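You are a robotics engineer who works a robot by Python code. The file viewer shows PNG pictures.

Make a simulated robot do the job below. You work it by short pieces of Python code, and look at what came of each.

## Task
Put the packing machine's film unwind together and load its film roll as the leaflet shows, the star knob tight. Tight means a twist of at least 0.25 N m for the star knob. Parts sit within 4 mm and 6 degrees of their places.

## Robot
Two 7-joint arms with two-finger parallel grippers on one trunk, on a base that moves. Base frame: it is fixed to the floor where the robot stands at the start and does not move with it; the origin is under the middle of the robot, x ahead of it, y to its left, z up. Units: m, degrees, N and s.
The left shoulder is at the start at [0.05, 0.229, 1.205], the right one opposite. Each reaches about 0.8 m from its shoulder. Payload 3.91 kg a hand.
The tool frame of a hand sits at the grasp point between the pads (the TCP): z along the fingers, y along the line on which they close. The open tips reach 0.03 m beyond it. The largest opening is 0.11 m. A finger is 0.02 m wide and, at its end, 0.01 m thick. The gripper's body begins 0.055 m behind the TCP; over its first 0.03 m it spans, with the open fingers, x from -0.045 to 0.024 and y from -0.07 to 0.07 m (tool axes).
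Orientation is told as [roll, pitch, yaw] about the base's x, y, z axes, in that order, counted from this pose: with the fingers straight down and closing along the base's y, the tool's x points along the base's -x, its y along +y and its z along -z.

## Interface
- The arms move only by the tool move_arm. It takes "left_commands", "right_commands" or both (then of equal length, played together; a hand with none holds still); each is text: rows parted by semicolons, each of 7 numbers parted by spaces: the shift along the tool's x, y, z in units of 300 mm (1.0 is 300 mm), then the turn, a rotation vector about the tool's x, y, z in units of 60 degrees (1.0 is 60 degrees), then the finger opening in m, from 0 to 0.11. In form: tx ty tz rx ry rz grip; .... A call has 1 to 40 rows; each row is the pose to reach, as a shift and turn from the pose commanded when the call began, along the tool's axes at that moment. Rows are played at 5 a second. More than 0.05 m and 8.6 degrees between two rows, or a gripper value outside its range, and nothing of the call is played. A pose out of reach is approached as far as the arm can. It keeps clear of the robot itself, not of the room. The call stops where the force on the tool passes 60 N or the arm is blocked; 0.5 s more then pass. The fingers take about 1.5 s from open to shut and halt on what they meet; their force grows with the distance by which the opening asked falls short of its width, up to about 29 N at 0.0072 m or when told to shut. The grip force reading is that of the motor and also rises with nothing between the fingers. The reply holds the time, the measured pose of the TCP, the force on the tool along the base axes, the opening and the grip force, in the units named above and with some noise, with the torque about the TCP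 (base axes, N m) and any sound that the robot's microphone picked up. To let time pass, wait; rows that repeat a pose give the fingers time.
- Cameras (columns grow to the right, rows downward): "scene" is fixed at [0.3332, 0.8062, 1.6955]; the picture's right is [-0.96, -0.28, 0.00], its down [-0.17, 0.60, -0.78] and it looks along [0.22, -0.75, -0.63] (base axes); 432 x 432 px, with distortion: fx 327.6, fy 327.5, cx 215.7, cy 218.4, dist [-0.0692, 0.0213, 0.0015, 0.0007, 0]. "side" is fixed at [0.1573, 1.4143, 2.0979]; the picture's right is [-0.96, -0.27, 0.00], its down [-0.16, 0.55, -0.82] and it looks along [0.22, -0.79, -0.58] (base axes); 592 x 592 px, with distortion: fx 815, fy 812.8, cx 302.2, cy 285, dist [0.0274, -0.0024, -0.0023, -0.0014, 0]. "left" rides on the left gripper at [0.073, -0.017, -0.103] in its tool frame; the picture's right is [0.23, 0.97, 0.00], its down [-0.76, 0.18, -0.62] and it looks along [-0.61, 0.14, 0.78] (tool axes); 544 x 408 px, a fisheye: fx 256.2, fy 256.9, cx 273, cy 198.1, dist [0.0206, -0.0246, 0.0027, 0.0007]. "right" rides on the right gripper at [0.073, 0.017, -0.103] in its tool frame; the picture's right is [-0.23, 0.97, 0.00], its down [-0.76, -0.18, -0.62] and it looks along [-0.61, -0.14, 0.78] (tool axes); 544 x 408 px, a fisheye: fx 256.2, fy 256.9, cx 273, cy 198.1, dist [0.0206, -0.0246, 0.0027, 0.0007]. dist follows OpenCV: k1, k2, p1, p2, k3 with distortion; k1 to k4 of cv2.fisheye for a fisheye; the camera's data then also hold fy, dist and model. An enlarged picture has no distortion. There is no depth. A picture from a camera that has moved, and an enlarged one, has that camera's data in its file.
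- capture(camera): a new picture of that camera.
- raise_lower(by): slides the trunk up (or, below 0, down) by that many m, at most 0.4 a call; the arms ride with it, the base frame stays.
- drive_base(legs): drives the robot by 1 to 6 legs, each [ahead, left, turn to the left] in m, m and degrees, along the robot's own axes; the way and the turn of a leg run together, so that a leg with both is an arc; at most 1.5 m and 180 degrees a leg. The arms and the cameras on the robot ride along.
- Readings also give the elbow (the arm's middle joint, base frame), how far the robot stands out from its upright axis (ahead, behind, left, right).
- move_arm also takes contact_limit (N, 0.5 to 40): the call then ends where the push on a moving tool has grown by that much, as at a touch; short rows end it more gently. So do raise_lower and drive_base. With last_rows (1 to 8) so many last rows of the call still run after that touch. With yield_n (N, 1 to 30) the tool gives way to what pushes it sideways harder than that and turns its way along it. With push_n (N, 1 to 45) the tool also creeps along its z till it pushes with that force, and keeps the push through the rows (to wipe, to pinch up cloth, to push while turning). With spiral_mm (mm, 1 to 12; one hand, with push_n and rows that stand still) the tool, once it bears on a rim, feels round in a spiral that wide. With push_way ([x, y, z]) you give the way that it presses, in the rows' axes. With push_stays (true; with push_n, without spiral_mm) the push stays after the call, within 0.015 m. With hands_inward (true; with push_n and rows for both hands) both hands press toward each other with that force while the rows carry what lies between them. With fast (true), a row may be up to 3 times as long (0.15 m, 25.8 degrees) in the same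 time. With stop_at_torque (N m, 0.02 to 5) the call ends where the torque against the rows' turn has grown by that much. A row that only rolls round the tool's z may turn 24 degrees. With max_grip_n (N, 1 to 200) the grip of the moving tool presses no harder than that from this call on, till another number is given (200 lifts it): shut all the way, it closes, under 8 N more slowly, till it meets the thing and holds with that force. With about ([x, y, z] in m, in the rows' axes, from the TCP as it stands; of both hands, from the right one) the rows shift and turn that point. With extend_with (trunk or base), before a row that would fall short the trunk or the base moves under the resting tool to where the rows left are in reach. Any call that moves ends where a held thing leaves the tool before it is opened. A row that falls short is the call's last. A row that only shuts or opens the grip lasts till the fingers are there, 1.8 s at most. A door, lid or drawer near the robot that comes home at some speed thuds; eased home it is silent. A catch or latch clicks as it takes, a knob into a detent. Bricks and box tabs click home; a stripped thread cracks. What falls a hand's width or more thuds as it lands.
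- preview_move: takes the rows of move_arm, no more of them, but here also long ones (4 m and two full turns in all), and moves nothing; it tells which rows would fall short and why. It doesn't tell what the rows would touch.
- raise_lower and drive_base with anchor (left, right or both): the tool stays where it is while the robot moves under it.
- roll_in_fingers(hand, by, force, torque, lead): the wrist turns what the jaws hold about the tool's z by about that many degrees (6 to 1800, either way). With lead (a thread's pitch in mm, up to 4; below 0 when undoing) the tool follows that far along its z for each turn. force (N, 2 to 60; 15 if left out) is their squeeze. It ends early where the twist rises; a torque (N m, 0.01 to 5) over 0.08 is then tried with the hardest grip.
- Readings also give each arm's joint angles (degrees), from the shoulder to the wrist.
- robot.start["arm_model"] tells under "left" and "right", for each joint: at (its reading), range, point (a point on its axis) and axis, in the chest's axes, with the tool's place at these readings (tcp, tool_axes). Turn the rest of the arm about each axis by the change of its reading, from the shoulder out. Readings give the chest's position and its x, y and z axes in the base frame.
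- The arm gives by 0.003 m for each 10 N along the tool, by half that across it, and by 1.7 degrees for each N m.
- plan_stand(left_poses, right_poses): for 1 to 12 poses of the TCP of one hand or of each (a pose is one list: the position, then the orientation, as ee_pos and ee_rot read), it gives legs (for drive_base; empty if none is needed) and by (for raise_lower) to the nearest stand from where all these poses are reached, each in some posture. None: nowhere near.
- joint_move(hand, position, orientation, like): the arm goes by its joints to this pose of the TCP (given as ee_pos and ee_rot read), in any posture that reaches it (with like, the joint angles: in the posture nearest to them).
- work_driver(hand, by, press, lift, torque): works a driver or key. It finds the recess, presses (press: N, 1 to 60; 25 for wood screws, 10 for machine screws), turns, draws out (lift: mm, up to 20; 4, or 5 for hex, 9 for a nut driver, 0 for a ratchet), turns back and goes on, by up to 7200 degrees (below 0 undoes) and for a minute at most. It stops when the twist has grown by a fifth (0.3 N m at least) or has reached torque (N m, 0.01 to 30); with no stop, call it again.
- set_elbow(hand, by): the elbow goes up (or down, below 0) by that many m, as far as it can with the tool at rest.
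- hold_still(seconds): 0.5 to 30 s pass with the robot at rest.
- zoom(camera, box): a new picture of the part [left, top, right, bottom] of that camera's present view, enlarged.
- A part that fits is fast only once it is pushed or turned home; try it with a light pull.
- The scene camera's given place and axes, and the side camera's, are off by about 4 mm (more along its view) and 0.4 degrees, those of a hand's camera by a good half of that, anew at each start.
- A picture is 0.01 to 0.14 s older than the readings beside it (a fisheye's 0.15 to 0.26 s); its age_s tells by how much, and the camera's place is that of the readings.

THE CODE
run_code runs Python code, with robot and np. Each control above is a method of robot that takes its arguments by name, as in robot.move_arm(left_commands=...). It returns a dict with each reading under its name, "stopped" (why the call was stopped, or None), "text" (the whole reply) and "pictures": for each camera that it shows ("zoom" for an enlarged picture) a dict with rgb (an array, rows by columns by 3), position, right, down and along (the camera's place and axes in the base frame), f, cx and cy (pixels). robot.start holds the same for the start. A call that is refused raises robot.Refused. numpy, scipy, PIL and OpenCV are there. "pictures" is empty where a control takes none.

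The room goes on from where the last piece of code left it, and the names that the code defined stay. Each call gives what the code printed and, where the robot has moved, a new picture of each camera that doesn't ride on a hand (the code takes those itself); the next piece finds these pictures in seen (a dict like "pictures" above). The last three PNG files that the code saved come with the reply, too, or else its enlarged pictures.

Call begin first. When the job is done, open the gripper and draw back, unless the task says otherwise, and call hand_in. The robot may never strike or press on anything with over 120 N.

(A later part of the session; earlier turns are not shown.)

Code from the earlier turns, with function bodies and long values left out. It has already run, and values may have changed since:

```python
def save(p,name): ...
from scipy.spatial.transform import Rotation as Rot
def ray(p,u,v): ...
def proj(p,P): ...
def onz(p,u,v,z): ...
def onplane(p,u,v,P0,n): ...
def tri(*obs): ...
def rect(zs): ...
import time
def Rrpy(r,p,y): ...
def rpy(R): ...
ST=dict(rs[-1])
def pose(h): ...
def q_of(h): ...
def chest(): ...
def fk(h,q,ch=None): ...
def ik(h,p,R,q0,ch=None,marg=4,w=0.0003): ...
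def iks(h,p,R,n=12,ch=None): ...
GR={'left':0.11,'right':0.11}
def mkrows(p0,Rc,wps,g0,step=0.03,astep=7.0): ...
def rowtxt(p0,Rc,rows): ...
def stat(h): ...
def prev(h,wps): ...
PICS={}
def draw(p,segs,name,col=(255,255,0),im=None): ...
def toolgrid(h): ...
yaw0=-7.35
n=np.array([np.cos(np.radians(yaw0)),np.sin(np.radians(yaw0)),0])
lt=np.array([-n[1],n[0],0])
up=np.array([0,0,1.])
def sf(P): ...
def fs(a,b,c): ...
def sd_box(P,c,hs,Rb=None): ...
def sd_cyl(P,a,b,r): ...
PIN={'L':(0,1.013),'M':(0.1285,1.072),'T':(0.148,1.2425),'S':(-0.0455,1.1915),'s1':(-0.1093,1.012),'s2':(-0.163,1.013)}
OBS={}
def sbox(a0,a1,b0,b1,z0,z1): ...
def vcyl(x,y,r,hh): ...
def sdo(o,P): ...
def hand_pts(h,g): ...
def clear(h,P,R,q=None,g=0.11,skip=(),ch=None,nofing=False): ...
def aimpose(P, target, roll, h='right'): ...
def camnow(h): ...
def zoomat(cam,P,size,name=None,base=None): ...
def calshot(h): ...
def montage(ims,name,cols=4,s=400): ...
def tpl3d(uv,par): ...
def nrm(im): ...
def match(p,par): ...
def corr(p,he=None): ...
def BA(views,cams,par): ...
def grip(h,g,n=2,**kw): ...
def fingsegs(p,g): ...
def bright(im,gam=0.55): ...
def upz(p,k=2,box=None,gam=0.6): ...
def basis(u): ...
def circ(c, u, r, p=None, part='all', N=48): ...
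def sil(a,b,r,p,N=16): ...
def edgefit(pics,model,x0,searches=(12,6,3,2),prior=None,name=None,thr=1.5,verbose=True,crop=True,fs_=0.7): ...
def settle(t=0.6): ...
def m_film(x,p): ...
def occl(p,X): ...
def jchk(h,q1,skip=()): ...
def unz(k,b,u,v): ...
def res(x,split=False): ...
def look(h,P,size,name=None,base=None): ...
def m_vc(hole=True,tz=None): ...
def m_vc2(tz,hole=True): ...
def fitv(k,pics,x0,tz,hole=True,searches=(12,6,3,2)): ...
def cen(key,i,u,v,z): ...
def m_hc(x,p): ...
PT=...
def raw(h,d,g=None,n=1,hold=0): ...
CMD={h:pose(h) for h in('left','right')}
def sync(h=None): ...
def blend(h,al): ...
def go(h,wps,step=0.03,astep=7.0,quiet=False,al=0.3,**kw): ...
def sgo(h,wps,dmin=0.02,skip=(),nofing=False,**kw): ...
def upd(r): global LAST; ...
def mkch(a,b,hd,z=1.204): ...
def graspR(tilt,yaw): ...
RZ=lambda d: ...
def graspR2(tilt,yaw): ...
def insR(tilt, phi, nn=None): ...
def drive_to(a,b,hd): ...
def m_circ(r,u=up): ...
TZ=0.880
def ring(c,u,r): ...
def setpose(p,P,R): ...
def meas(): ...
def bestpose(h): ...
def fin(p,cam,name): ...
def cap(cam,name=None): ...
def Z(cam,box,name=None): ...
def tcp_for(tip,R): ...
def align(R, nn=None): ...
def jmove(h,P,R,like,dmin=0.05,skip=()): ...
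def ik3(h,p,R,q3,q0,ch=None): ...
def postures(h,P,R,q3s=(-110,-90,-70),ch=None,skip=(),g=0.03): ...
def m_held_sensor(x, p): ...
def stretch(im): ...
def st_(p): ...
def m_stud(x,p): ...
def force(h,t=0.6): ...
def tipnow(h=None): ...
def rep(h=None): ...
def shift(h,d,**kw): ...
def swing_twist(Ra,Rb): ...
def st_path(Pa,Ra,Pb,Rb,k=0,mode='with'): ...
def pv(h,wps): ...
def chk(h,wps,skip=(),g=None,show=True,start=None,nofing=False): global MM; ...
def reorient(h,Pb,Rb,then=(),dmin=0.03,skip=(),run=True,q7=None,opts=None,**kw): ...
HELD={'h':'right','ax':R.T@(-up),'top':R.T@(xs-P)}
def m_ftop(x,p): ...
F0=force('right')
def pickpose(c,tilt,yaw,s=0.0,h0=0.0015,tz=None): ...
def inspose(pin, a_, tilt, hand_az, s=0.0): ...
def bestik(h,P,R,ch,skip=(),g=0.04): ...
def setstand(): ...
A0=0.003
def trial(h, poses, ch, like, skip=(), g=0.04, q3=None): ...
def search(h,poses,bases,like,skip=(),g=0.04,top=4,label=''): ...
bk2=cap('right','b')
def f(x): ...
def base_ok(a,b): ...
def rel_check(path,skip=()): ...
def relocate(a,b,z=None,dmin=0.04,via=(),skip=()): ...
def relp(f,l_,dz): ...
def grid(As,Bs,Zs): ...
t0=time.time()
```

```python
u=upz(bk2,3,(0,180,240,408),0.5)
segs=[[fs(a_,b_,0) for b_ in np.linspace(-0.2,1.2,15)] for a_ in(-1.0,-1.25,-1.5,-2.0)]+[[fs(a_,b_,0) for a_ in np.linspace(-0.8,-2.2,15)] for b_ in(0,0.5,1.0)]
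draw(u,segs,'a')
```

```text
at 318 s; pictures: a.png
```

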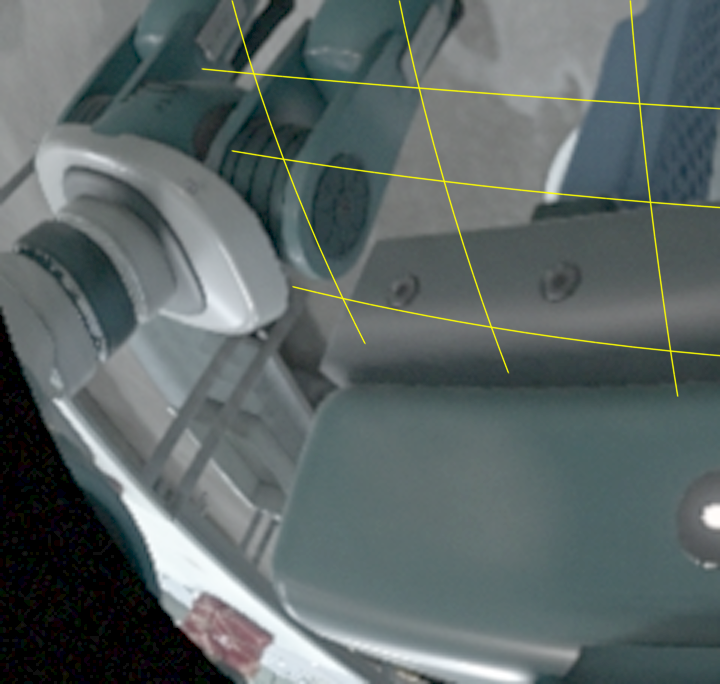

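```python
relocate(-0.92,0.25,1.09)
def m_ring(D,H,dh,tilt_free=False):
    def m(x,p):
        b=np.array(x[:3]);c=b+[0,0,H];o=[circ(c,up,D/2,N=64),circ(b,up,D/2,p,'near')]
        if dh: o.append(circ(c,up,dh/2,N=32))
        return o
    return m
RING={'sp':(0.024,0.018,0.0148),'y':(0.032,0.012,0.0146),'cap':(0.022,0.018,None)}
def locate(h,key,kind,x0=None,name='tmp',searches=(25,12,6,3,2),pr=(.005,.005,.002)):
    D,H,dh=RING[kind];x0=np.array([*PT[key][:2],TZ]) if x0 is None else x0
    settle();z=look(h,x0+[0,0,H/2],max(D*1.6,0.04))
    return edgefit([z],m_ring(D,H,dh),x0,searches=searches,prior=pr,name=name)
P,R=pickpose(PT['spC'],50,-10);GR['left']=0.045
reorient('left',P+[0,0,0.17],R,then=[(P+[0,0,0.05],R)],q7=60,dmin=0.03)
xr=locate('left','spC','sp');print(xr,PT['spC']);cap('left','a')
```

```text
drive check (0.173, 'film', 'finger', 'right')
base [-0.9231  0.2514  1.0899] -7.68
0 with ok 0.037 0.0 [45. 74. 27. 21. 28.  8. 49.] [  98.   62. -101.  123. -136.   62.   72.]
left pos [0.4155, 0.2315, 0.958] rot [-0.3, 49.8, 169.6] F [0.1, 0.7, -0.7] M [0.01, -0.02, -0.03] gap 0.0449 gf 0.0 q [97.4, 62.1, -100.9, 122.4, -136.3, 61.9, 71.8] elb [0.1388, 0.5246, 1.1079] chz 1.0915
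fit n,medres [(116, 0.12)]
[0.4311 0.2268 0.8811] (0.4304, 0.2276, 0.018, 0.012)
at 329 s; pictures: scene, side, tmp.png, a.png
```

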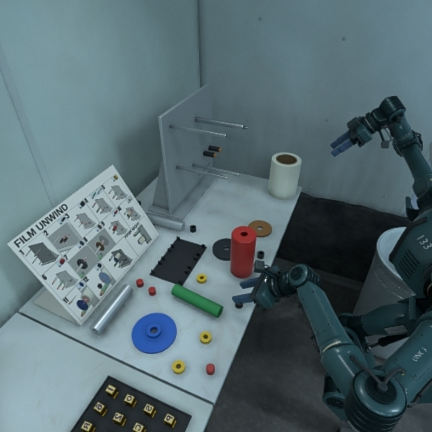

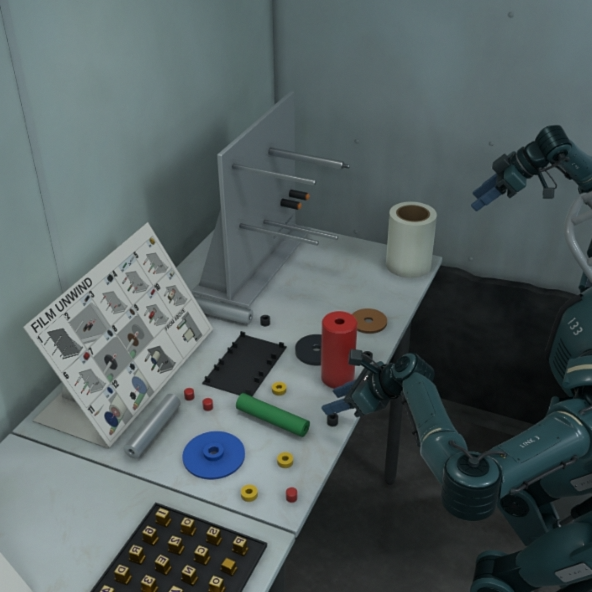

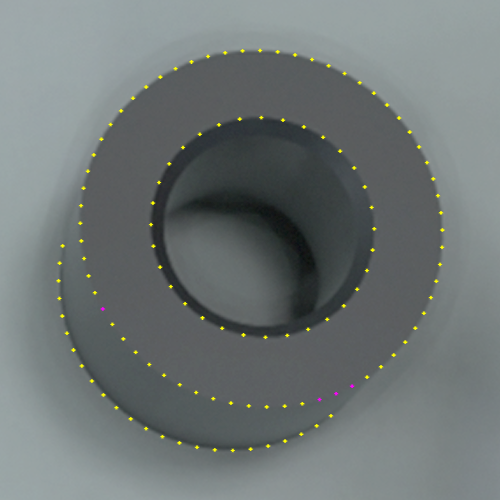

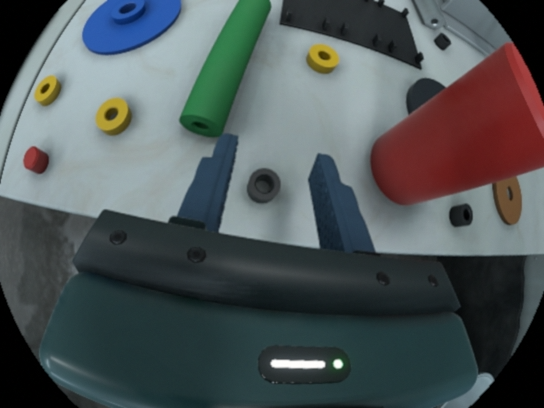

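```python
def m_held_ring(D,H,dh,bottom=True):
    def m(x,p):
        P,R=p['tcp'],p['R'];ax=R@(Rot.from_rotvec([0,x[3],0]).apply(HELD['ax']));c=P+R@x[:3]
        o=[circ(c,ax,D/2,N=64)]
        if bottom: o.append(circ(c+H*ax,ax,D/2,p,'near'))
        if dh: o.append(circ(c,ax,dh/2,N=32))
        return o
    return m
def inhand(name='tmp',update=True,searches=(12,6,3,2),bottom=True):
    h=HELD['h'];D,H,dh=RING[HELD['kind']];settle();P,R=bestpose(h);z=look(h,P+R@HELD['top'],max(D*1.6,0.04))
    x=edgefit([z],m_held_ring(D,H,dh,bottom),[*HELD['top'],0],searches=searches,prior=[.002,.002,.002,.03],name=name)
    print('in hand: top',x[:3],'moved mm',((x[:3]-HELD['top'])*1000).round(1),'tilt %.1f'%np.degrees(x[3]))
    if update: HELD['top']=x[:3].copy();HELD['tip']=x[:3]+HELD['L']*HELD['ax']
    return x
def pick_ring(h,key,kind,xr,tilt,yaw,gap,s=0.0,L=None,lift=0.06):
    global HELD,F0
    D,H,dh=RING[kind]
    P,R=pickpose(xr,tilt,yaw,s,0.007,xr[2])
    sgo(h,[(P+[0,0,0.03],R,gap),(P,R)],dmin=0.004,skip=(key,'table'),step=0.01,al=0,quiet=True)
    xr=locate(h,key,kind,xr,searches=(15,8,3,2),pr=(.003,.003,.002));print('ring',xr)
    P,R=pickpose(xr,tilt,yaw,s,0.004,xr[2]);go(h,(P,R),step=0.004,al=0,quiet=True)
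    go(h,(P-[0,0,0.0075],R),step=0.0015,contact_limit=2.5,al=0,quiet=True)
    hit=bool(LAST['stopped']);print('corner height at touch %.4f'%(CMD[h][0][2]-P[2]+0.004),hit)
    shift(h,[0,0,0.0012]);F0=force(h)
    grip(h,D+0.006,1);grip(h,0.0,4);print('F',(force(h)-F0).round(1));stat(h)
    P,R=CMD[h];HELD={'h':h,'kind':kind,'ax':R.T@(-up),'top':R.T@(xr+[0,0,H]-P),'L':L or H};HELD['top'][1]=0
    inhand();OBS.pop(key,None)
    shift(h,[0,0,0.012],step=0.006);shift(h,[0,0,lift-0.012],step=0.02);stat(h)
    return inhand('tmp2')
pick_ring('left','spC','sp',xr,50,-10,0.042)
```

```text
chk [(0.024, 'green', 'finger', 2), (0.067, 'mand', 'finger', 0), (0.098, 'y1', 'finger', 2)] ikerr 0.0000 margin 19 j5 q [  92.   61. -103.  122. -145.   59.   77.] n 3
fit n,medres [(118, 0.2)]
ring [0.4323 0.2265 0.8811]
STOPPED: stopped in row 5 (left hand): the force on the tool changed by as much as was asked; the commanded pose now lies on the row's line, as far along as the tool got
corner height at touch -0.0001 True
F [0.2 0.  0. ]
left pos [0.4151, 0.2297, 0.9093] rot [-0.2, 50.0, 169.6] F [-0.3, -0.8, 0.3] M [-0.02, -0.01, 0.0] gap 0.0226 gf 28.7 q [90.5, 61.1, -103.2, 121.0, -146.0, 58.6, 77.1] elb [0.1452, 0.5184, 1.0913] chz 1.0941
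fit n,medres [(99, 0.18)]
in hand: top [ 0.0022 -0.0001  0.0187] moved mm [-0.8 -0.1 -0.4] tilt 0.2
left pos [0.4155, 0.2284, 0.9684] rot [-0.2, 50.0, 169.6] F [0.9, -0.2, -0.3] M [0.03, 0.01, 0.0] gap 0.0226 gf 29.3 q [96.7, 62.0, -98.3, 122.5, -135.0, 63.4, 70.7] elb [0.1414, 0.525, 1.1107] chz 1.0941
fit n,medres [(104, 0.2)]
in hand: top [ 0.0022 -0.0001  0.0186] moved mm [ 0.   0.  -0.1] tilt 0.2
at 339 s; pictures: scene, side, tmp.png, tmp2.png
```

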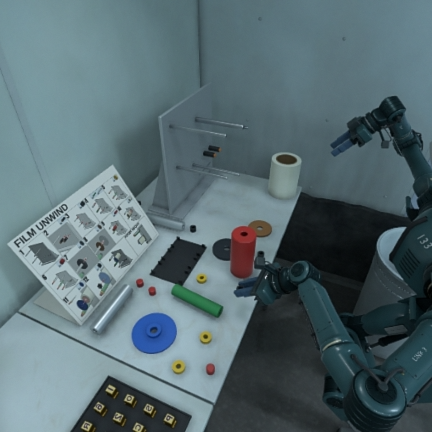

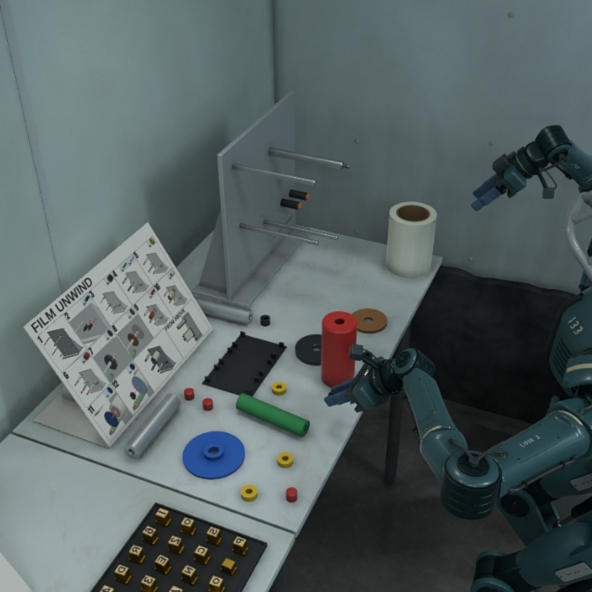

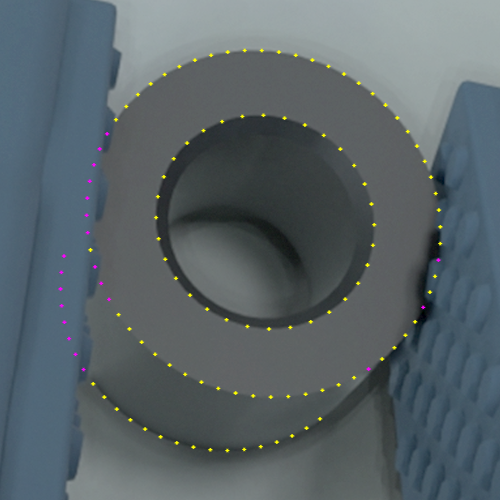

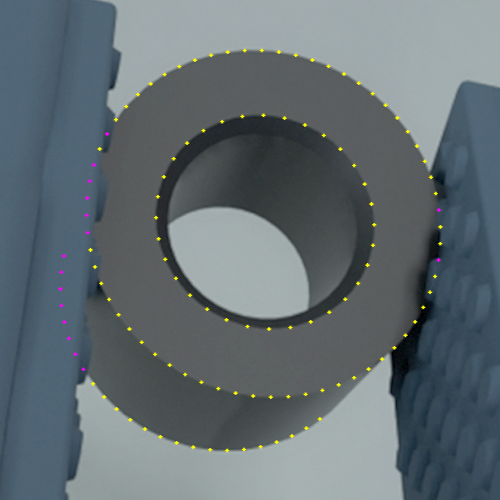

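```python
def insP(bz,a_,az,tilt=None,nn=None):
    tilt=np.degrees(np.arctan2(-HELD['ax'][0],HELD['ax'][2])) if tilt is None else tilt
    R=align(insR(tilt,az+180,nn),nn);return tcp_for(fs(a_,*bz),R),R
P,R=insP((PIN['T'][0]+0.13,PIN['T'][1]),-0.48,45)
P0,R0_=CMD['left'];sgo('left',(P0+[0,0,0.12],R0_),quiet=True)
reorient('left',P,R,q7=-80,dmin=0.04)
relocate(-0.72,0.12,1.11)
def pinviews(h,pin,az,offs,a_=-0.235,size=0.05,dmin=0.012,long=True):
    out=[];b0,z0=PIN[pin]
    for db,dz in offs:
        sgo(h,insP((b0+db,z0+dz),a_,az),dmin=dmin,step=0.02,quiet=True,al=0);settle();b=cap(h)
        out.append(look(h,fs(A0-(0.202 if pin!='S' else 0.21)+0.01,b0,z0),size,base=b))
        if long: out.append(look(h,fs(A0-0.13,b0,z0),0.09,base=b))
    return out
PV=pinviews('left','T',45,[(0.035,-0.03),(-0.025,0.04),(0.03,0.03)])
montage([stretch(z['rgb']) for z in PV[0::2]+PV[1::2]],'m',3,500)
```

```text
chk [(0.071, 'green', 'finger', 0), (0.071, 'mand', 'body', 0), (0.083, 'table', 'finger', 0)] ikerr 0.0000 margin 22 j4 q [ 110.   60.  -90.  118. -115.   73.   60.] n 6
0 with ok 0.087 0.0 [42. 64. 36. 24. 51. 43. 95.] [128.  41. -79. 114. -86.  66. -77.]
left pos [0.279, 0.0487, 1.2493] rot [-52.7, -27.1, 23.5] F [-0.2, -0.8, 0.2] M [0.01, 0.03, -0.01] gap 0.0226 gf 28.5 q [128.1, 41.7, -79.1, 114.5, -86.3, 65.4, -77.2] elb [0.1581, 0.4479, 1.248] chz 1.0928
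drive check (0.083, 'pinT', 'finger', 'left')
base [-0.7172  0.1226  1.1102] -7.6
chk [(0.05, 'pinT', 'finger', 3), (0.14, 'pinM', 'finger', 3), (0.165, 'mand', 'body', 3)] ikerr 0.0000 margin 28 j4 q [121.  48. -83. 116. -91.  60. -83.] n 4
chk [(0.039, 'pinT', 'finger', 1), (0.148, 'pinM', 'finger', 0), (0.173, 'pinS', 'finger', 4)] ikerr 0.0000 margin 30 j4 q [127.  34. -80. 102. -87.  65. -82.] n 5
chk [(0.046, 'pinT', 'finger', 0), (0.186, 'mand', 'upper', 0), (0.187, 'pinS', 'finger', 0)] ikerr 0.0000 margin 37 j4 q [125.  43. -79. 107. -84.  66. -88.] n 3
at 353 s; pictures: scene, side, m.png
```

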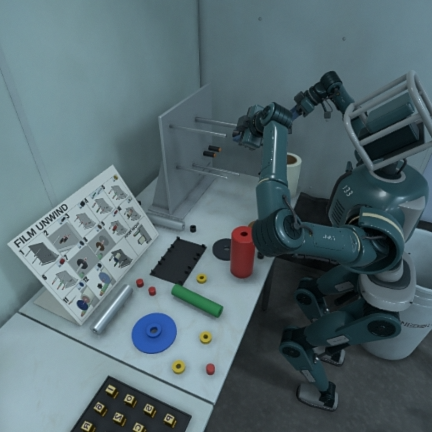

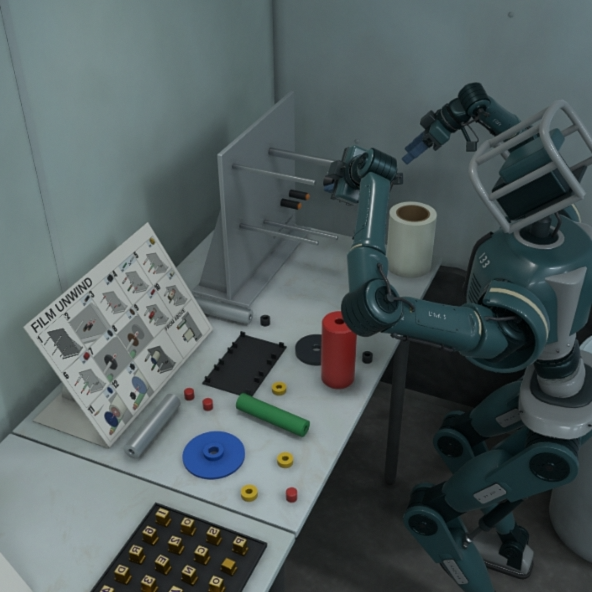

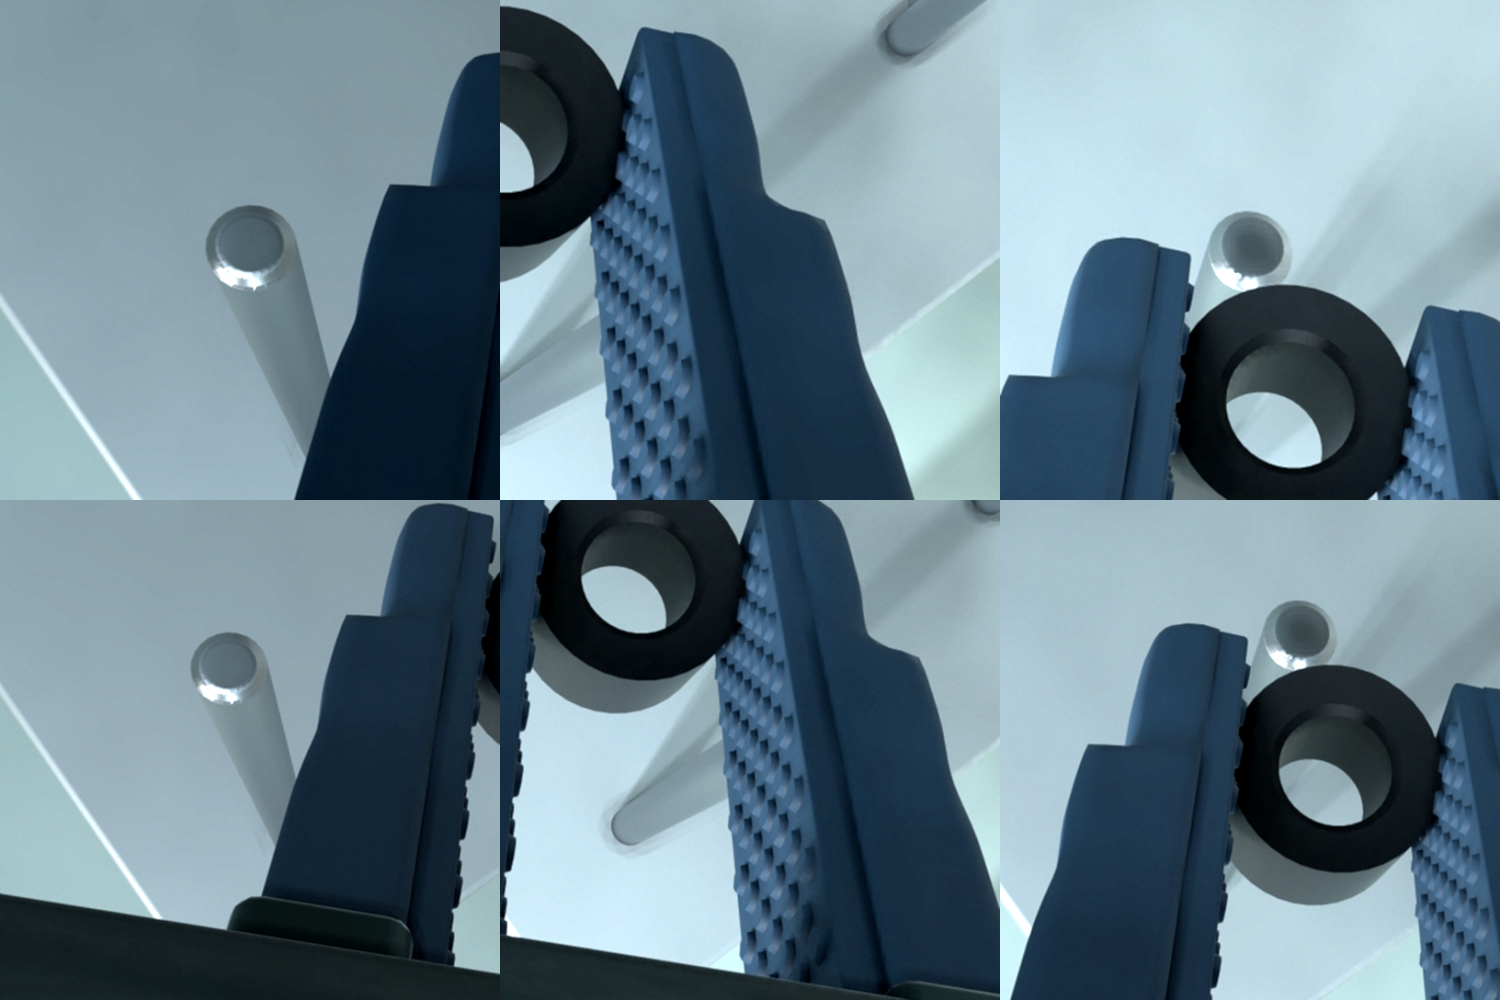

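```python
def pinviews(h,pin,az,offs,a_=-0.235,dmin=0.012,tipa=None,size=0.09):
    out=[];b0,z0=PIN[pin];c,s=np.cos(np.radians(az)),np.sin(np.radians(az))
    for r_,t_ in offs:
        sgo(h,insP((b0+r_*c-t_*s,z0+r_*s+t_*c),a_,az),dmin=dmin,step=0.02,quiet=True,al=0);settle();b=cap(h)
        out.append(look(h,fs(A0-0.16 if tipa is None else tipa,b0,z0),size,base=b))
    return out
def held_occl(p,X):
    if not HELD or HELD.get('h')!=p['cam'] or 'kind' not in HELD: return np.zeros(len(X),bool)
    D=RING[HELD['kind']][0];a_=p['tcp']+p['R']@HELD['top'];b_=p['tcp']+p['R']@HELD['tip'];out=np.zeros(len(X),bool)
    Dn=X-p['position'];L=np.linalg.norm(Dn,axis=1);Dn=Dn/L[:,None]
    for t in np.arange(0.08,0.33,0.002):
        out|=(sd_cyl(p['position']+Dn*t,a_,b_,D/2)<0.001)&(t<L)
    return out
_occl=occl
USEH=[False]
def occl(p,X): return _occl(p,X)|(held_occl(p,X) if USEH[0] else False)
def m_pin(r=0.006,rf=0.004,ch=0.0025,L=0.2,shaft=0.02):
    def m(x,p):
        u=n+x[3]*lt+x[4]*up;u=u/np.linalg.norm(u);c=np.array(x[:3])
        return [circ(c,u,rf,N=24),circ(c+ch*u,u,r,N=32),sil(c+0.006*u,c+(shaft if shaft else L-0.01)*u,r,p,24 if not shaft else 6)]
    return m
def fitpin(views,x0,full=False,searches=(12,6,3,2),**kw):
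    USEH[0]=True
    try: x=edgefit([st_(z) for z in views],m_pin(shaft=None if full else 0.02,**kw),x0,searches=searches,prior=[.003,.003,.003]+([.02,.02] if full else [1e-4,1e-4]),name='tmp',thr=1.0)
    finally: USEH[0]=False
    print('pin tip',sf(x[:3]),'dir deg',np.degrees(x[3:]).round(2));return x
PV=pinviews('left','T',45,[(0.06,0.04),(0.06,-0.04),(0.04,0.0)])
montage([stretch(z['rgb']) for z in PV],'m',3,500)
xp=fitpin(PV,[*fs(A0-0.202,*PIN['T']),0,0],searches=(20,12,6,3,2));xp=fitpin(PV,xp,True,searches=(5,3,2))
```

```text
chk [(0.056, 'pinT', 'finger', 0), (0.189, 'mand', 'upper', 0), (0.204, 'pinM', 'finger', 0)] ikerr 0.0000 margin 39 j4 q [128.  38. -77.  99. -82.  69. -89.] n 3
chk [(0.065, 'pinT', 'finger', 1), (0.192, 'mand', 'upper', 0), (0.192, 'pinM', 'finger', 3)] ikerr 0.0000 margin 33 j4 q [123.  51. -78. 111. -82.  65. -92.] n 4
chk [(0.05, 'pinT', 'finger', 2), (0.188, 'mand', 'upper', 2), (0.19, 'pinM', 'finger', 0)] ikerr 0.0000 margin 34 j4 q [124.  43. -78. 107. -85.  66. -87.] n 3
fit n,medres [(51, 0.89), (55, 0.37), (27, 1.5)]
pin tip [-0.1958  0.1483  1.2389] dir deg [-0.  0.]
fit n,medres [(56, 0.84), (65, 0.32), (27, 1.07)]
pin tip [-0.1959  0.1484  1.2389] dir deg [-0.07  0.01]
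at 358 s; pictures: scene, side, m.png, tmp.png
```

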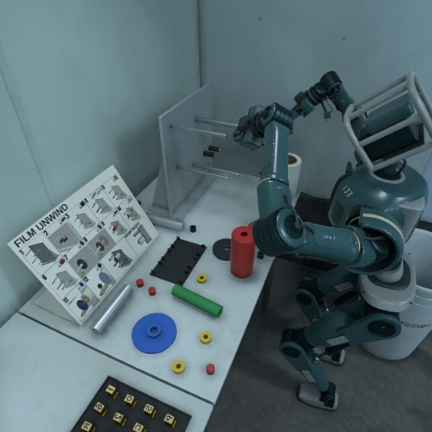

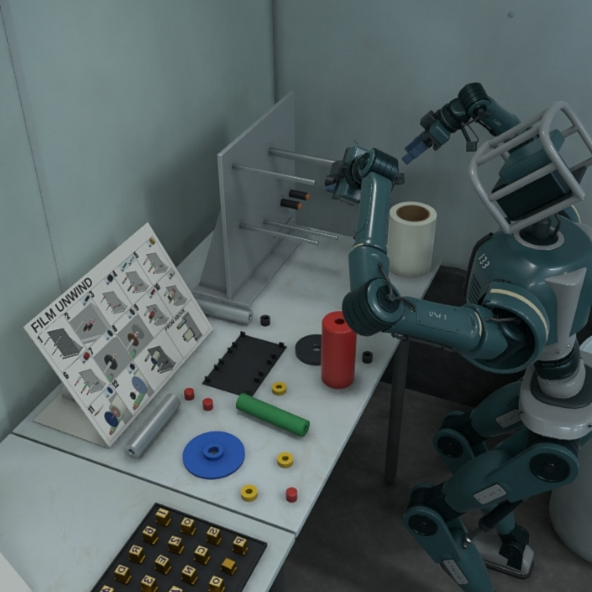

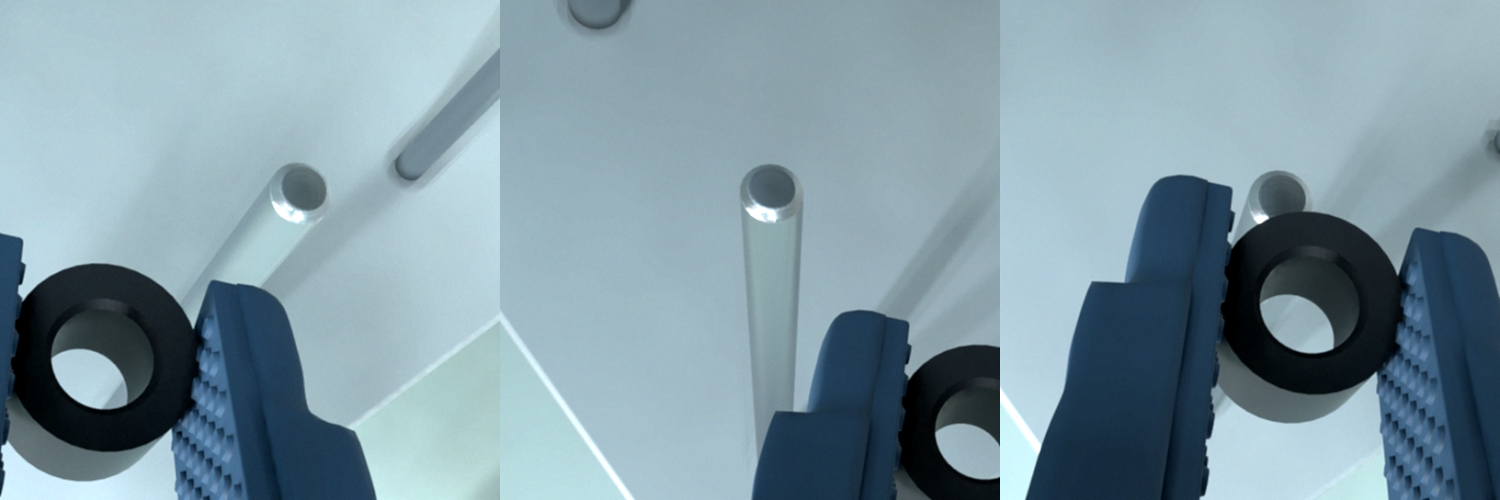

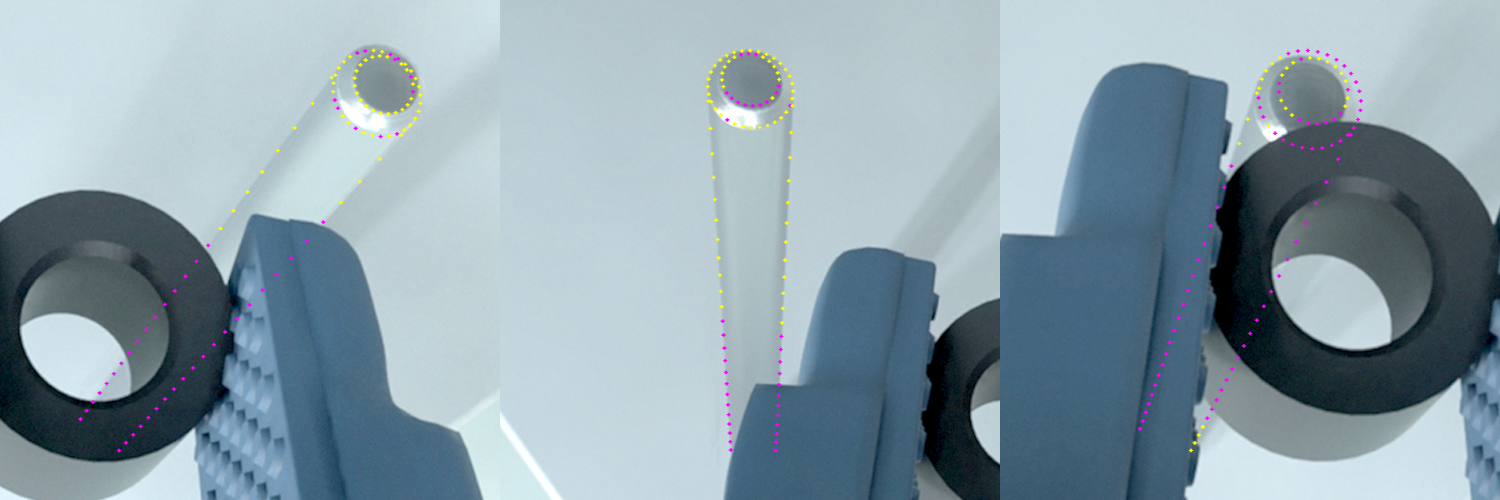

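```python
def slide(h,a_to,limit=6,step=0.004,recentre=True,stage=0.05,verbose=True):
    # advance the held part's leading end along n to a_to, in stages; returns True when stopped by force
    while True:
        a_=tipnow(h)[1][0]
        if a_>=a_to-0.0005: return False
        shift(h,min(stage,a_to-a_)*n,step=step,contact_limit=limit);stp=bool(LAST['stopped']);snd='heard' in LAST['text']
        f=force(h)-F0
        if verbose:
            m,c=tipnow(h);M=np.array(ST[h+'_moment'])-M0;print('a %.4f (meas %.4f) b,z %.4f %.4f'%(c[0],m[0],c[1],c[2]),'F',f.round(1),'M',np.array([M@n,M@lt,M[2]]).round(2))
        if recentre and np.hypot(f[1],f[2])>1.2: shift(h,(f[1]*lt+f[2]*up)*0.00015)
        if stp: return True
def zero(h):
    global F0,M0
    F0=force(h,1.0);Ms=[np.array(ST[h+'_moment'])]
    for i in range(3): settle(0.5);Ms.append(np.array(ST[h+'_moment']))
    M0=np.mean(Ms,0)
tp=sf(xp[:3]);inhand()
sgo('left',[insP(tp[1:],tp[0]-0.025,45),insP(tp[1:],tp[0]-0.008,45)],dmin=0.005,step=0.01,al=0,quiet=True)
zero('left')
st=slide('left',tp[0]+0.025,step=0.002)
zh=look('left',fs(*tp),0.06,'b')
```

```text
fit n,medres [(102, 0.21)]
in hand: top [ 0.0021 -0.0001  0.0188] moved mm [-0.1  0.   0.3] tilt 0.0
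chk [(0.008, 'pinT', 'finger', 3), (0.152, 'pinM', 'finger', 3), (0.175, 'mand', 'upper', 3)] ikerr 0.0000 margin 36 j4 q [122.  38. -82. 104. -90.  61. -86.] n 4
a -0.1709 (meas -0.1719) b,z 0.1484 1.2389 F [-0.8  1.5  2.6] M [-0.02 -0.03  0.02]
at 368 s; pictures: scene, side, tmp.png, b.png
```

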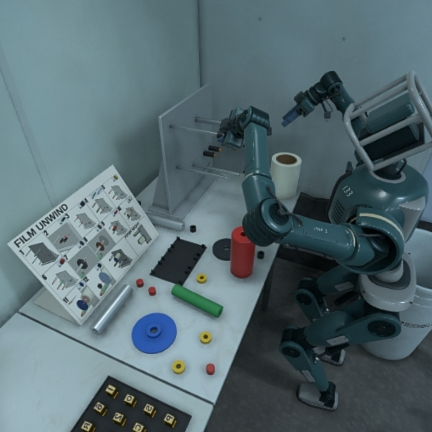

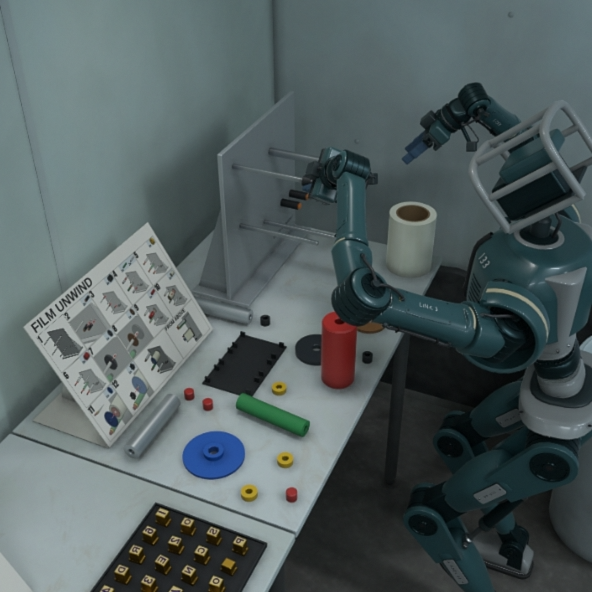

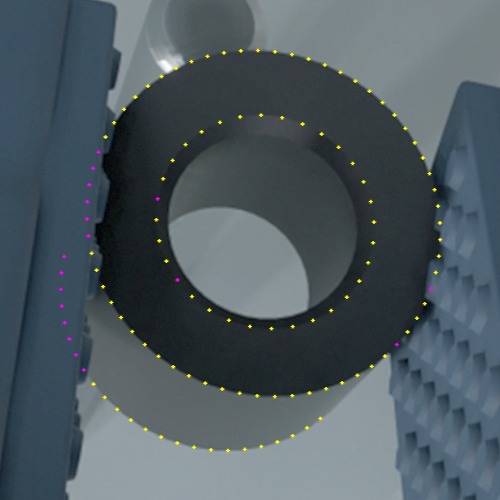

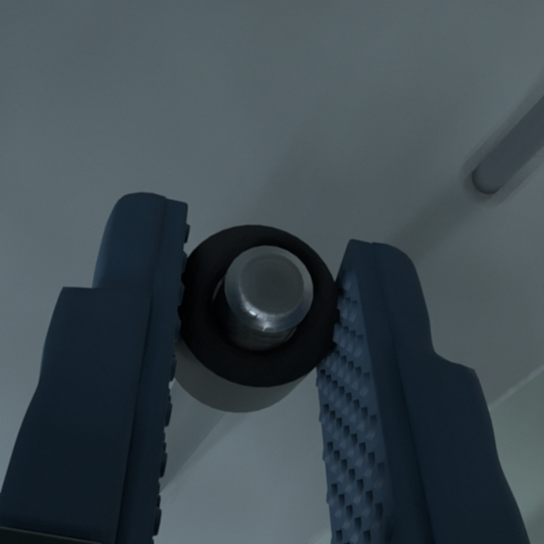

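```python
P,R=CMD['left'];a_=tipnow()[1][0]
d,e,q=chk('left',(P+(0.005-a_)*n,R),nofing=True);assert d>0.012 and e<0.001
st=slide('left',0.014,limit=7);print(st)
zs=look('side',fs(0,*PIN['T']),0.12,'s');cap('left','a')
```

```text
chk [(0.026, 'pinT', 'cam', 6), (0.034, 'plate', 'body', 8), (0.114, 'mand', 'upper', 8)] ikerr 0.0000 margin 35 j2 q [ 111.   12.  -79.   43.  -80.   58. -130.] n 9
a -0.1209 (meas -0.1221) b,z 0.1486 1.2393 F [-0.9 -0.3  2.5] M [-0.03 -0.07 -0.03]
a -0.0709 (meas -0.0715) b,z 0.1486 1.2397 F [ 0.   0.1 -0.3] M [-0.01  0.02 -0.  ]
a -0.0209 (meas -0.0224) b,z 0.1486 1.2397 F [-0.4  0.7  2.4] M [-0.05 -0.04 -0.  ]
STOPPED: stopped in row 9 (left hand): the force on the tool changed by as much as was asked; the commanded pose now lies on the row's line, as far along as the tool got
a 0.0032 (meas 0.0033) b,z 0.1487 1.2400 F [-0.5 -0.1 -0.1] M [0.   0.04 0.03]
True
at 383 s; pictures: scene, side, s.png, a.png
```

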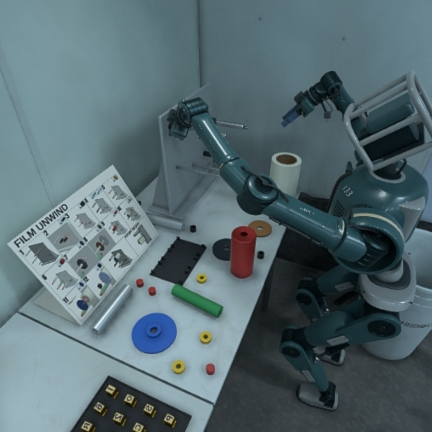

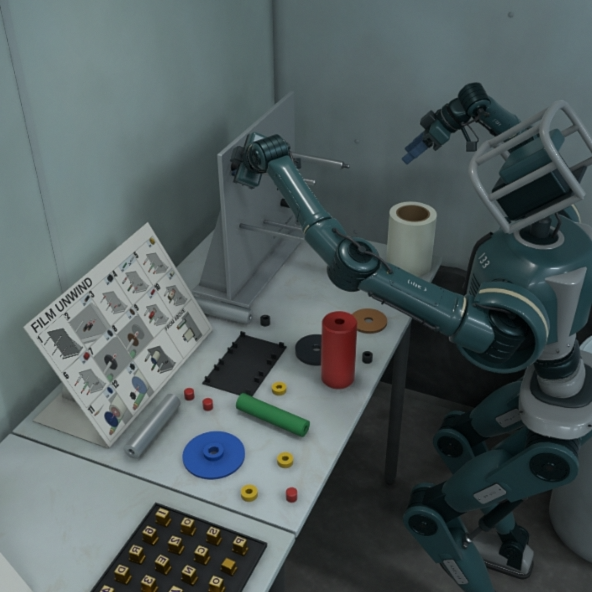

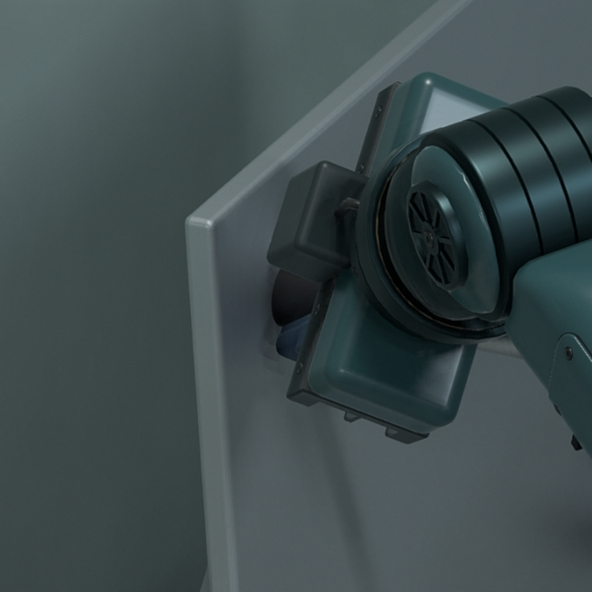

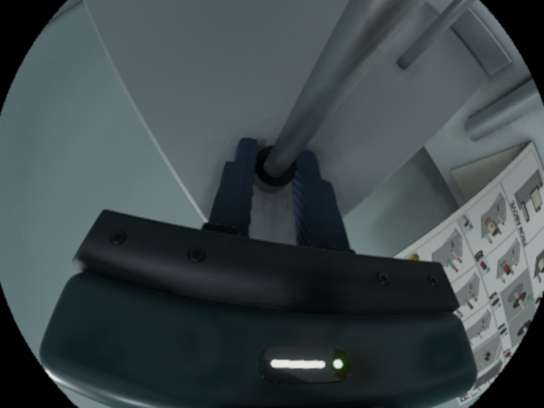

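```python
def release(h,gap,back,out=0.0,az=None,dmin=0.004,skip=()):
    global HELD
    grip(h,ST[h+'_finger_gap']+0.006,2);grip(h,gap,2)
    P,R=CMD[h];o=0 if az is None else out*(np.cos(np.radians(az))*lt+np.sin(np.radians(az))*up)
    HELD={}
    sgo(h,[(P-0.03*n,R),(P-back*n+o,R)],dmin=dmin,step=0.02,skip=('plate',)+tuple(skip))
release('left',0.04,0.27,0.02,45)
PIN['T']=(0.1486,1.2395);A0=0.0035;setstand()
zs=look('side',fs(0,*PIN['T']),0.1,'s')
```

```text
chk [(0.014, 'pinT', 'finger', 0), (0.068, 'guss2', 'finger', 0), (0.117, 'mand', 'upper', 0)] ikerr 0.0000 margin 30 j4 q [125.  43. -77. 114. -86.  66. -80.] n 15
left pos [0.48, -0.0913, 1.2638] rot [-52.5, -27.0, 23.4] F [-0.1, -0.3, 0.5] M [0.04, 0.01, 0.01] gap 0.0397 gf 0.1 q [124.7, 43.2, -76.6, 113.5, -86.7, 66.9, -80.4] elb [0.3497, 0.2988, 1.2489] chz 1.1081
at 388 s; pictures: scene, side, s.png
```

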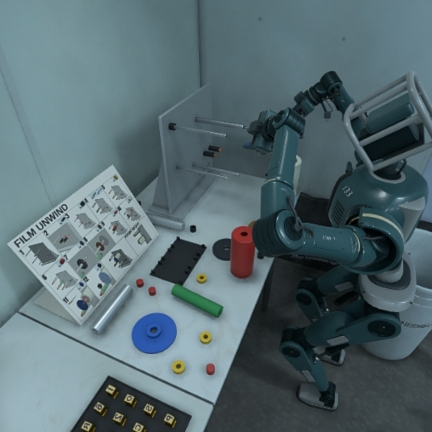

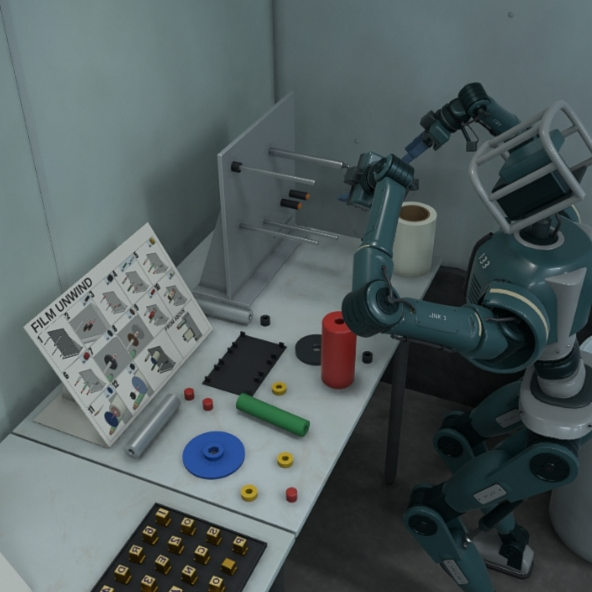

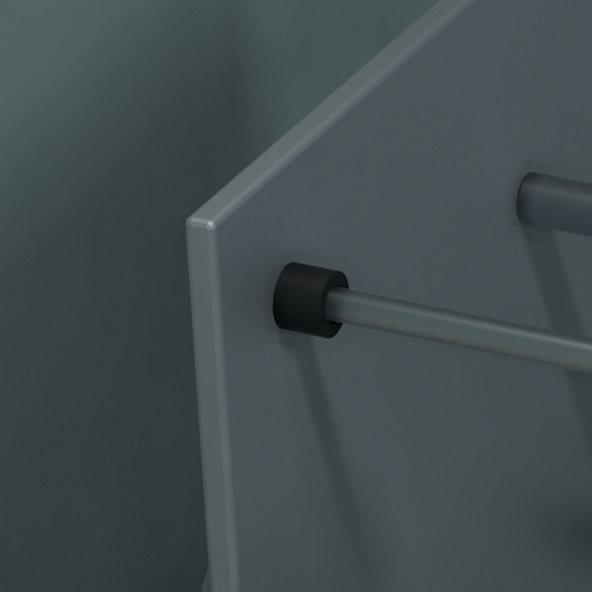

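```python
OBS['spT']=('cyl',fs(A0-0.018,*PIN['T']),fs(A0,*PIN['T']),0.012)
for tl in(30,15):
  for yw in(-7,-30):
    P,R=pickpose(PT['spB'],tl,yw,0.003)
    search('left',[(P+[0,0,0.08],R),(P,R)],grid((-0.68,-0.72),(0.05,0.12,0.2),(1.11,1.2)),[95,40,-95,90,-100,70,50],('spB','table'),top=2,label='%d %d'%(tl,yw))
```

```text
30 -7 (-0.68, 0.05, 1.2) ((0.023, 'silver2', 'finger'), 'm 29 j3 q6 62', array([  88.,   43.,  -95.,  100., -120.,   69.,   64.]), array([  80.,   41.,  -99.,   96., -128.,   62.,   68.]))
30 -7 (-0.68, 0.12, 1.2) ((0.023, 'silver2', 'finger'), 'm 29 j3 q6 66', array([  88.,   32.,  -95.,   97., -121.,   73.,   71.]), array([  80.,   31.,  -99.,   93., -129.,   66.,   74.]))
30 -30 (-0.68, 0.05, 1.2) ((0.013, 'silver2', 'finger'), 'm 30 j3 q6 50', array([  88.,   48.,  -95.,   99., -109.,   58.,   34.]), array([  80.,   46.,  -98.,   95., -117.,   50.,   37.]))
30 -30 (-0.72, 0.12, 1.2) ((0.013, 'silver2', 'finger'), 'm 30 j3 q6 51', array([  88.,   33.,  -95.,   86., -108.,   59.,   36.]), array([  80.,   31.,  -98.,   82., -115.,   51.,   38.]))
15 -7 (-0.68, 0.05, 1.2) ((0.02, 'silver2', 'finger'), 'm 30 j3 q6 68', array([  91.,   37.,  -95.,   86., -101.,   76.,   51.]), array([  83.,   35.,  -98.,   83., -106.,   68.,   53.]))
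15 -7 (-0.72, 0.12, 1.11) ((0.02, 'silver2', 'finger'), 'm 30 j3 q6 75', array([100.,  21., -95.,  68., -92.,  82.,  48.]), array([ 93.,  22., -98.,  70., -96.,  75.,  50.]))
15 -30 (-0.68, 0.05, 1.11) ((0.011, 'silver2', 'finger'), 'm 30 j3 q6 71', array([101.,  38., -95.,  84., -87.,  79.,  23.]), array([ 94.,  39., -98.,  85., -93.,  71.,  25.]))
15 -30 (-0.68, 0.05, 1.2) ((0.011, 'silver2', 'finger'), 'm 30 j3 q6 63', array([ 91.,  39., -95.,  85., -96.,  72.,  25.]), array([  83.,   37.,  -98.,   82., -100.,   63.,   25.]))
at 388 s; pictures: none, as the robot has not moved
```

```python
relocate(-0.717,0.12,1.2)
P,R=pickpose(PT['spB'],30,-7,0.003);GR['left']=0.042
reorient('left',fs(-0.28,0.26,1.2),R,then=[(P+[0,0,0.17]+0.015*lt,R),(P+[0,0,0.05],R)],q7=60,dmin=0.02)
xr=locate('left','spB','sp');print(xr,PT['spB']);cap('left','a')
```

```text
drive check (0.072, 'pinT', 'finger', 'left')
base [-0.7155  0.122   1.1994] -7.6
0 with ok 0.032 0.0 [43. 49. 17. 25. 50. 29. 96.] [  95.   26. -111.   87. -114.   59.   72.]
left pos [0.6611, -0.0549, 0.9624] rot [0.2, 30.1, 173.0] F [0.1, -0.4, 0.4] M [0.0, -0.01, -0.01] gap 0.0418 gf 0.1 q [95.5, 26.1, -111.1, 86.1, -113.4, 58.6, 71.5] elb [0.4293, 0.2101, 1.2182] chz 1.197
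fit n,medres [(119, 0.15)]
[ 0.6694 -0.0534  0.8801] (np.float64(0.6696915167716124), np.float64(-0.05445039217012004), 0.018, 0.012)
at 397 s; pictures: scene, side, tmp.png, a.png
```

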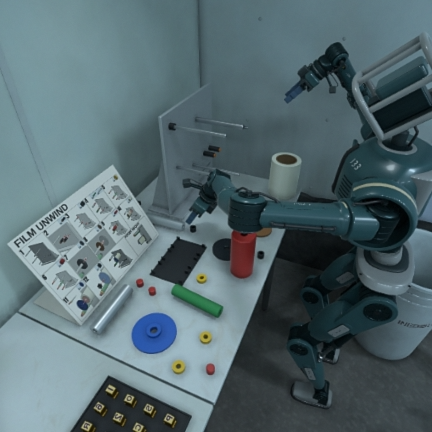

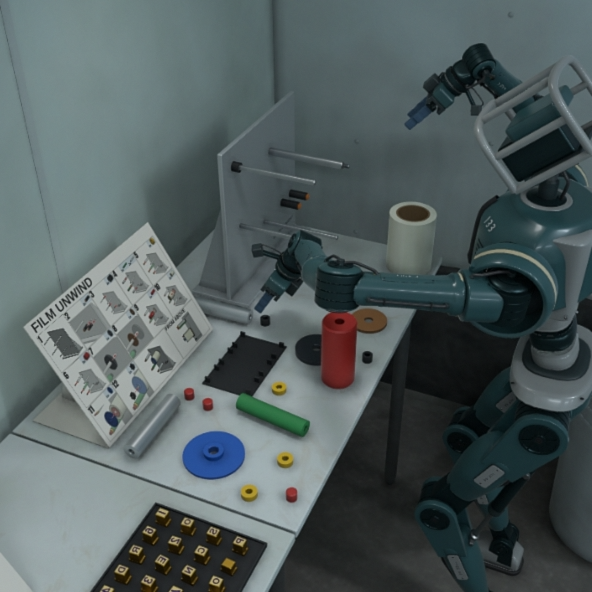

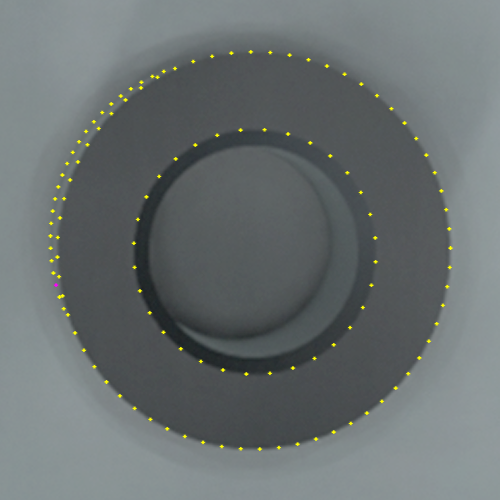

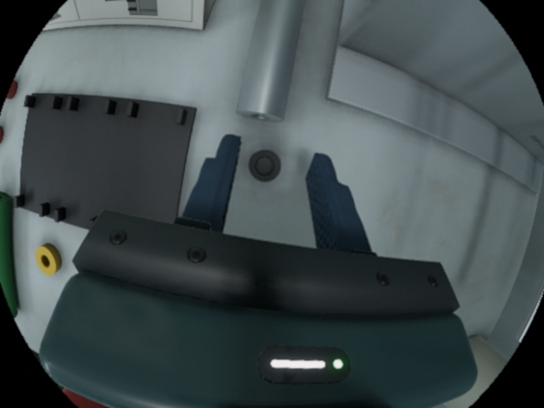

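```python
NS2=PICS['a'];NS2z=Z('left',[170,0,370,200])
pick_ring('left','spB','sp',xr,30,-7,0.040,s=0.003)
P0,R0_=CMD['left']
sgo('left',[(P0+[0,0,0.11]+0.015*lt,R0_),(fs(-0.28,0.26,1.2),R0_)],dmin=0.02)
P,R=insP((PIN['M'][0]+0.04,PIN['M'][1]+0.08),-0.28,45)
search('left',[(P,R),insP(PIN['M'],-0.235,45),insP(PIN['M'],-0.16,45),inspose('M',-0.16,50,35),inspose('M',0,50,35)],grid((-0.72,),(0.05,0.12,0.2),(1.1,1.15,1.2)),[105,40,-95,115,-120,50,-60],('pinM','plate','guss2'),top=5)
```

```text
chk [(0.023, 'silver2', 'finger', 1), (0.03, 'rack', 'finger', 2), (0.037, 'pinM', 'body', 0)] ikerr 0.0000 margin 15 j3 q [  91.   25. -113.   84. -118.   55.   74.] n 3
fit n,medres [(59, 0.7)]
ring [ 0.6705 -0.0521  0.8836]
corner height at touch -0.0035 False
F [-0.3  0.2 -0.7]
left pos [0.6611, -0.0522, 0.9125] rot [0.3, 30.1, 173.1] F [0.2, -0.2, 0.3] M [-0.02, -0.02, 0.03] gap 0.0231 gf 28.9 q [90.0, 24.9, -112.5, 83.4, -118.6, 55.0, 73.9] elb [0.4329, 0.2049, 1.1912] chz 1.197
fit n,medres [(100, 0.18)]
in hand: top [ 0.001  -0.      0.0173] moved mm [-1.8 -0.   3.4] tilt 0.0
left pos [0.661, -0.0517, 0.9725] rot [0.3, 30.1, 173.1] F [0.0, -0.2, 0.4] M [0.0, 0.0, 0.01] gap 0.0231 gf 28.1 q [95.6, 26.8, -110.1, 86.8, -113.4, 59.5, 71.1] elb [0.4302, 0.2149, 1.222] chz 1.2015
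fit n,medres [(100, 0.18)]
in hand: top [ 0.001  -0.      0.0172] moved mm [ 0.1  0.  -0.2] tilt -0.1
chk [(0.036, 'pinM', 'body', 0), (0.036, 'pinT', 'body', 9), (0.057, 'silver2', 'finger', 0)] ikerr 0.0000 margin 19 j3 q [125.  43. -96. 119. -89.  86.  76.] n 17
left pos [0.5028, -0.0107, 1.1992] rot [0.3, 30.1, 173.1] F [-0.3, -0.4, -0.8] M [0.0, -0.02, 0.0] gap 0.0231 gf 28.9 q [124.2, 42.6, -95.8, 118.8, -88.8, 85.9, 76.5] elb [0.3591, 0.2996, 1.3378] chz 1.2011
 (-0.72, 0.2, 1.1) ((0.052, 'pinT', 'body'), 'm 14 j4 q6 21', array([ 128.,   24.,  -95.,  130., -127.,   75.,  -33.]), array([ 101.,   11.,  -99.,   59.,  -83.,   26., -108.]))
 (-0.72, 0.12, 1.1) ((0.052, 'pinT', 'body'), 'm 5 j4 q6 21', array([ 128.,   42.,  -95.,  139., -127.,   70.,  -41.]), array([ 100.,   23.,  -97.,   67.,  -78.,   28., -117.]))
 (-0.72, 0.2, 1.15) ((0.052, 'pinT', 'body'), 'm 4 j3 q6 9', array([ 117.,   22.,  -95.,  133., -139.,   81.,  -31.]), array([  99.,   11., -106.,   60.,  -84.,   19., -105.]))
 (-0.72, 0.2, 1.2) ((0.052, 'pinT', 'body'), 'm 4 j3 q6 8', array([ 103.,   22.,  -95.,  135., -151.,   87.,  -33.]), array([  93.,   11., -104.,   60.,  -92.,   16., -101.]))
at 410 s; pictures: scene, side, tmp.png, tmp2.png
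```

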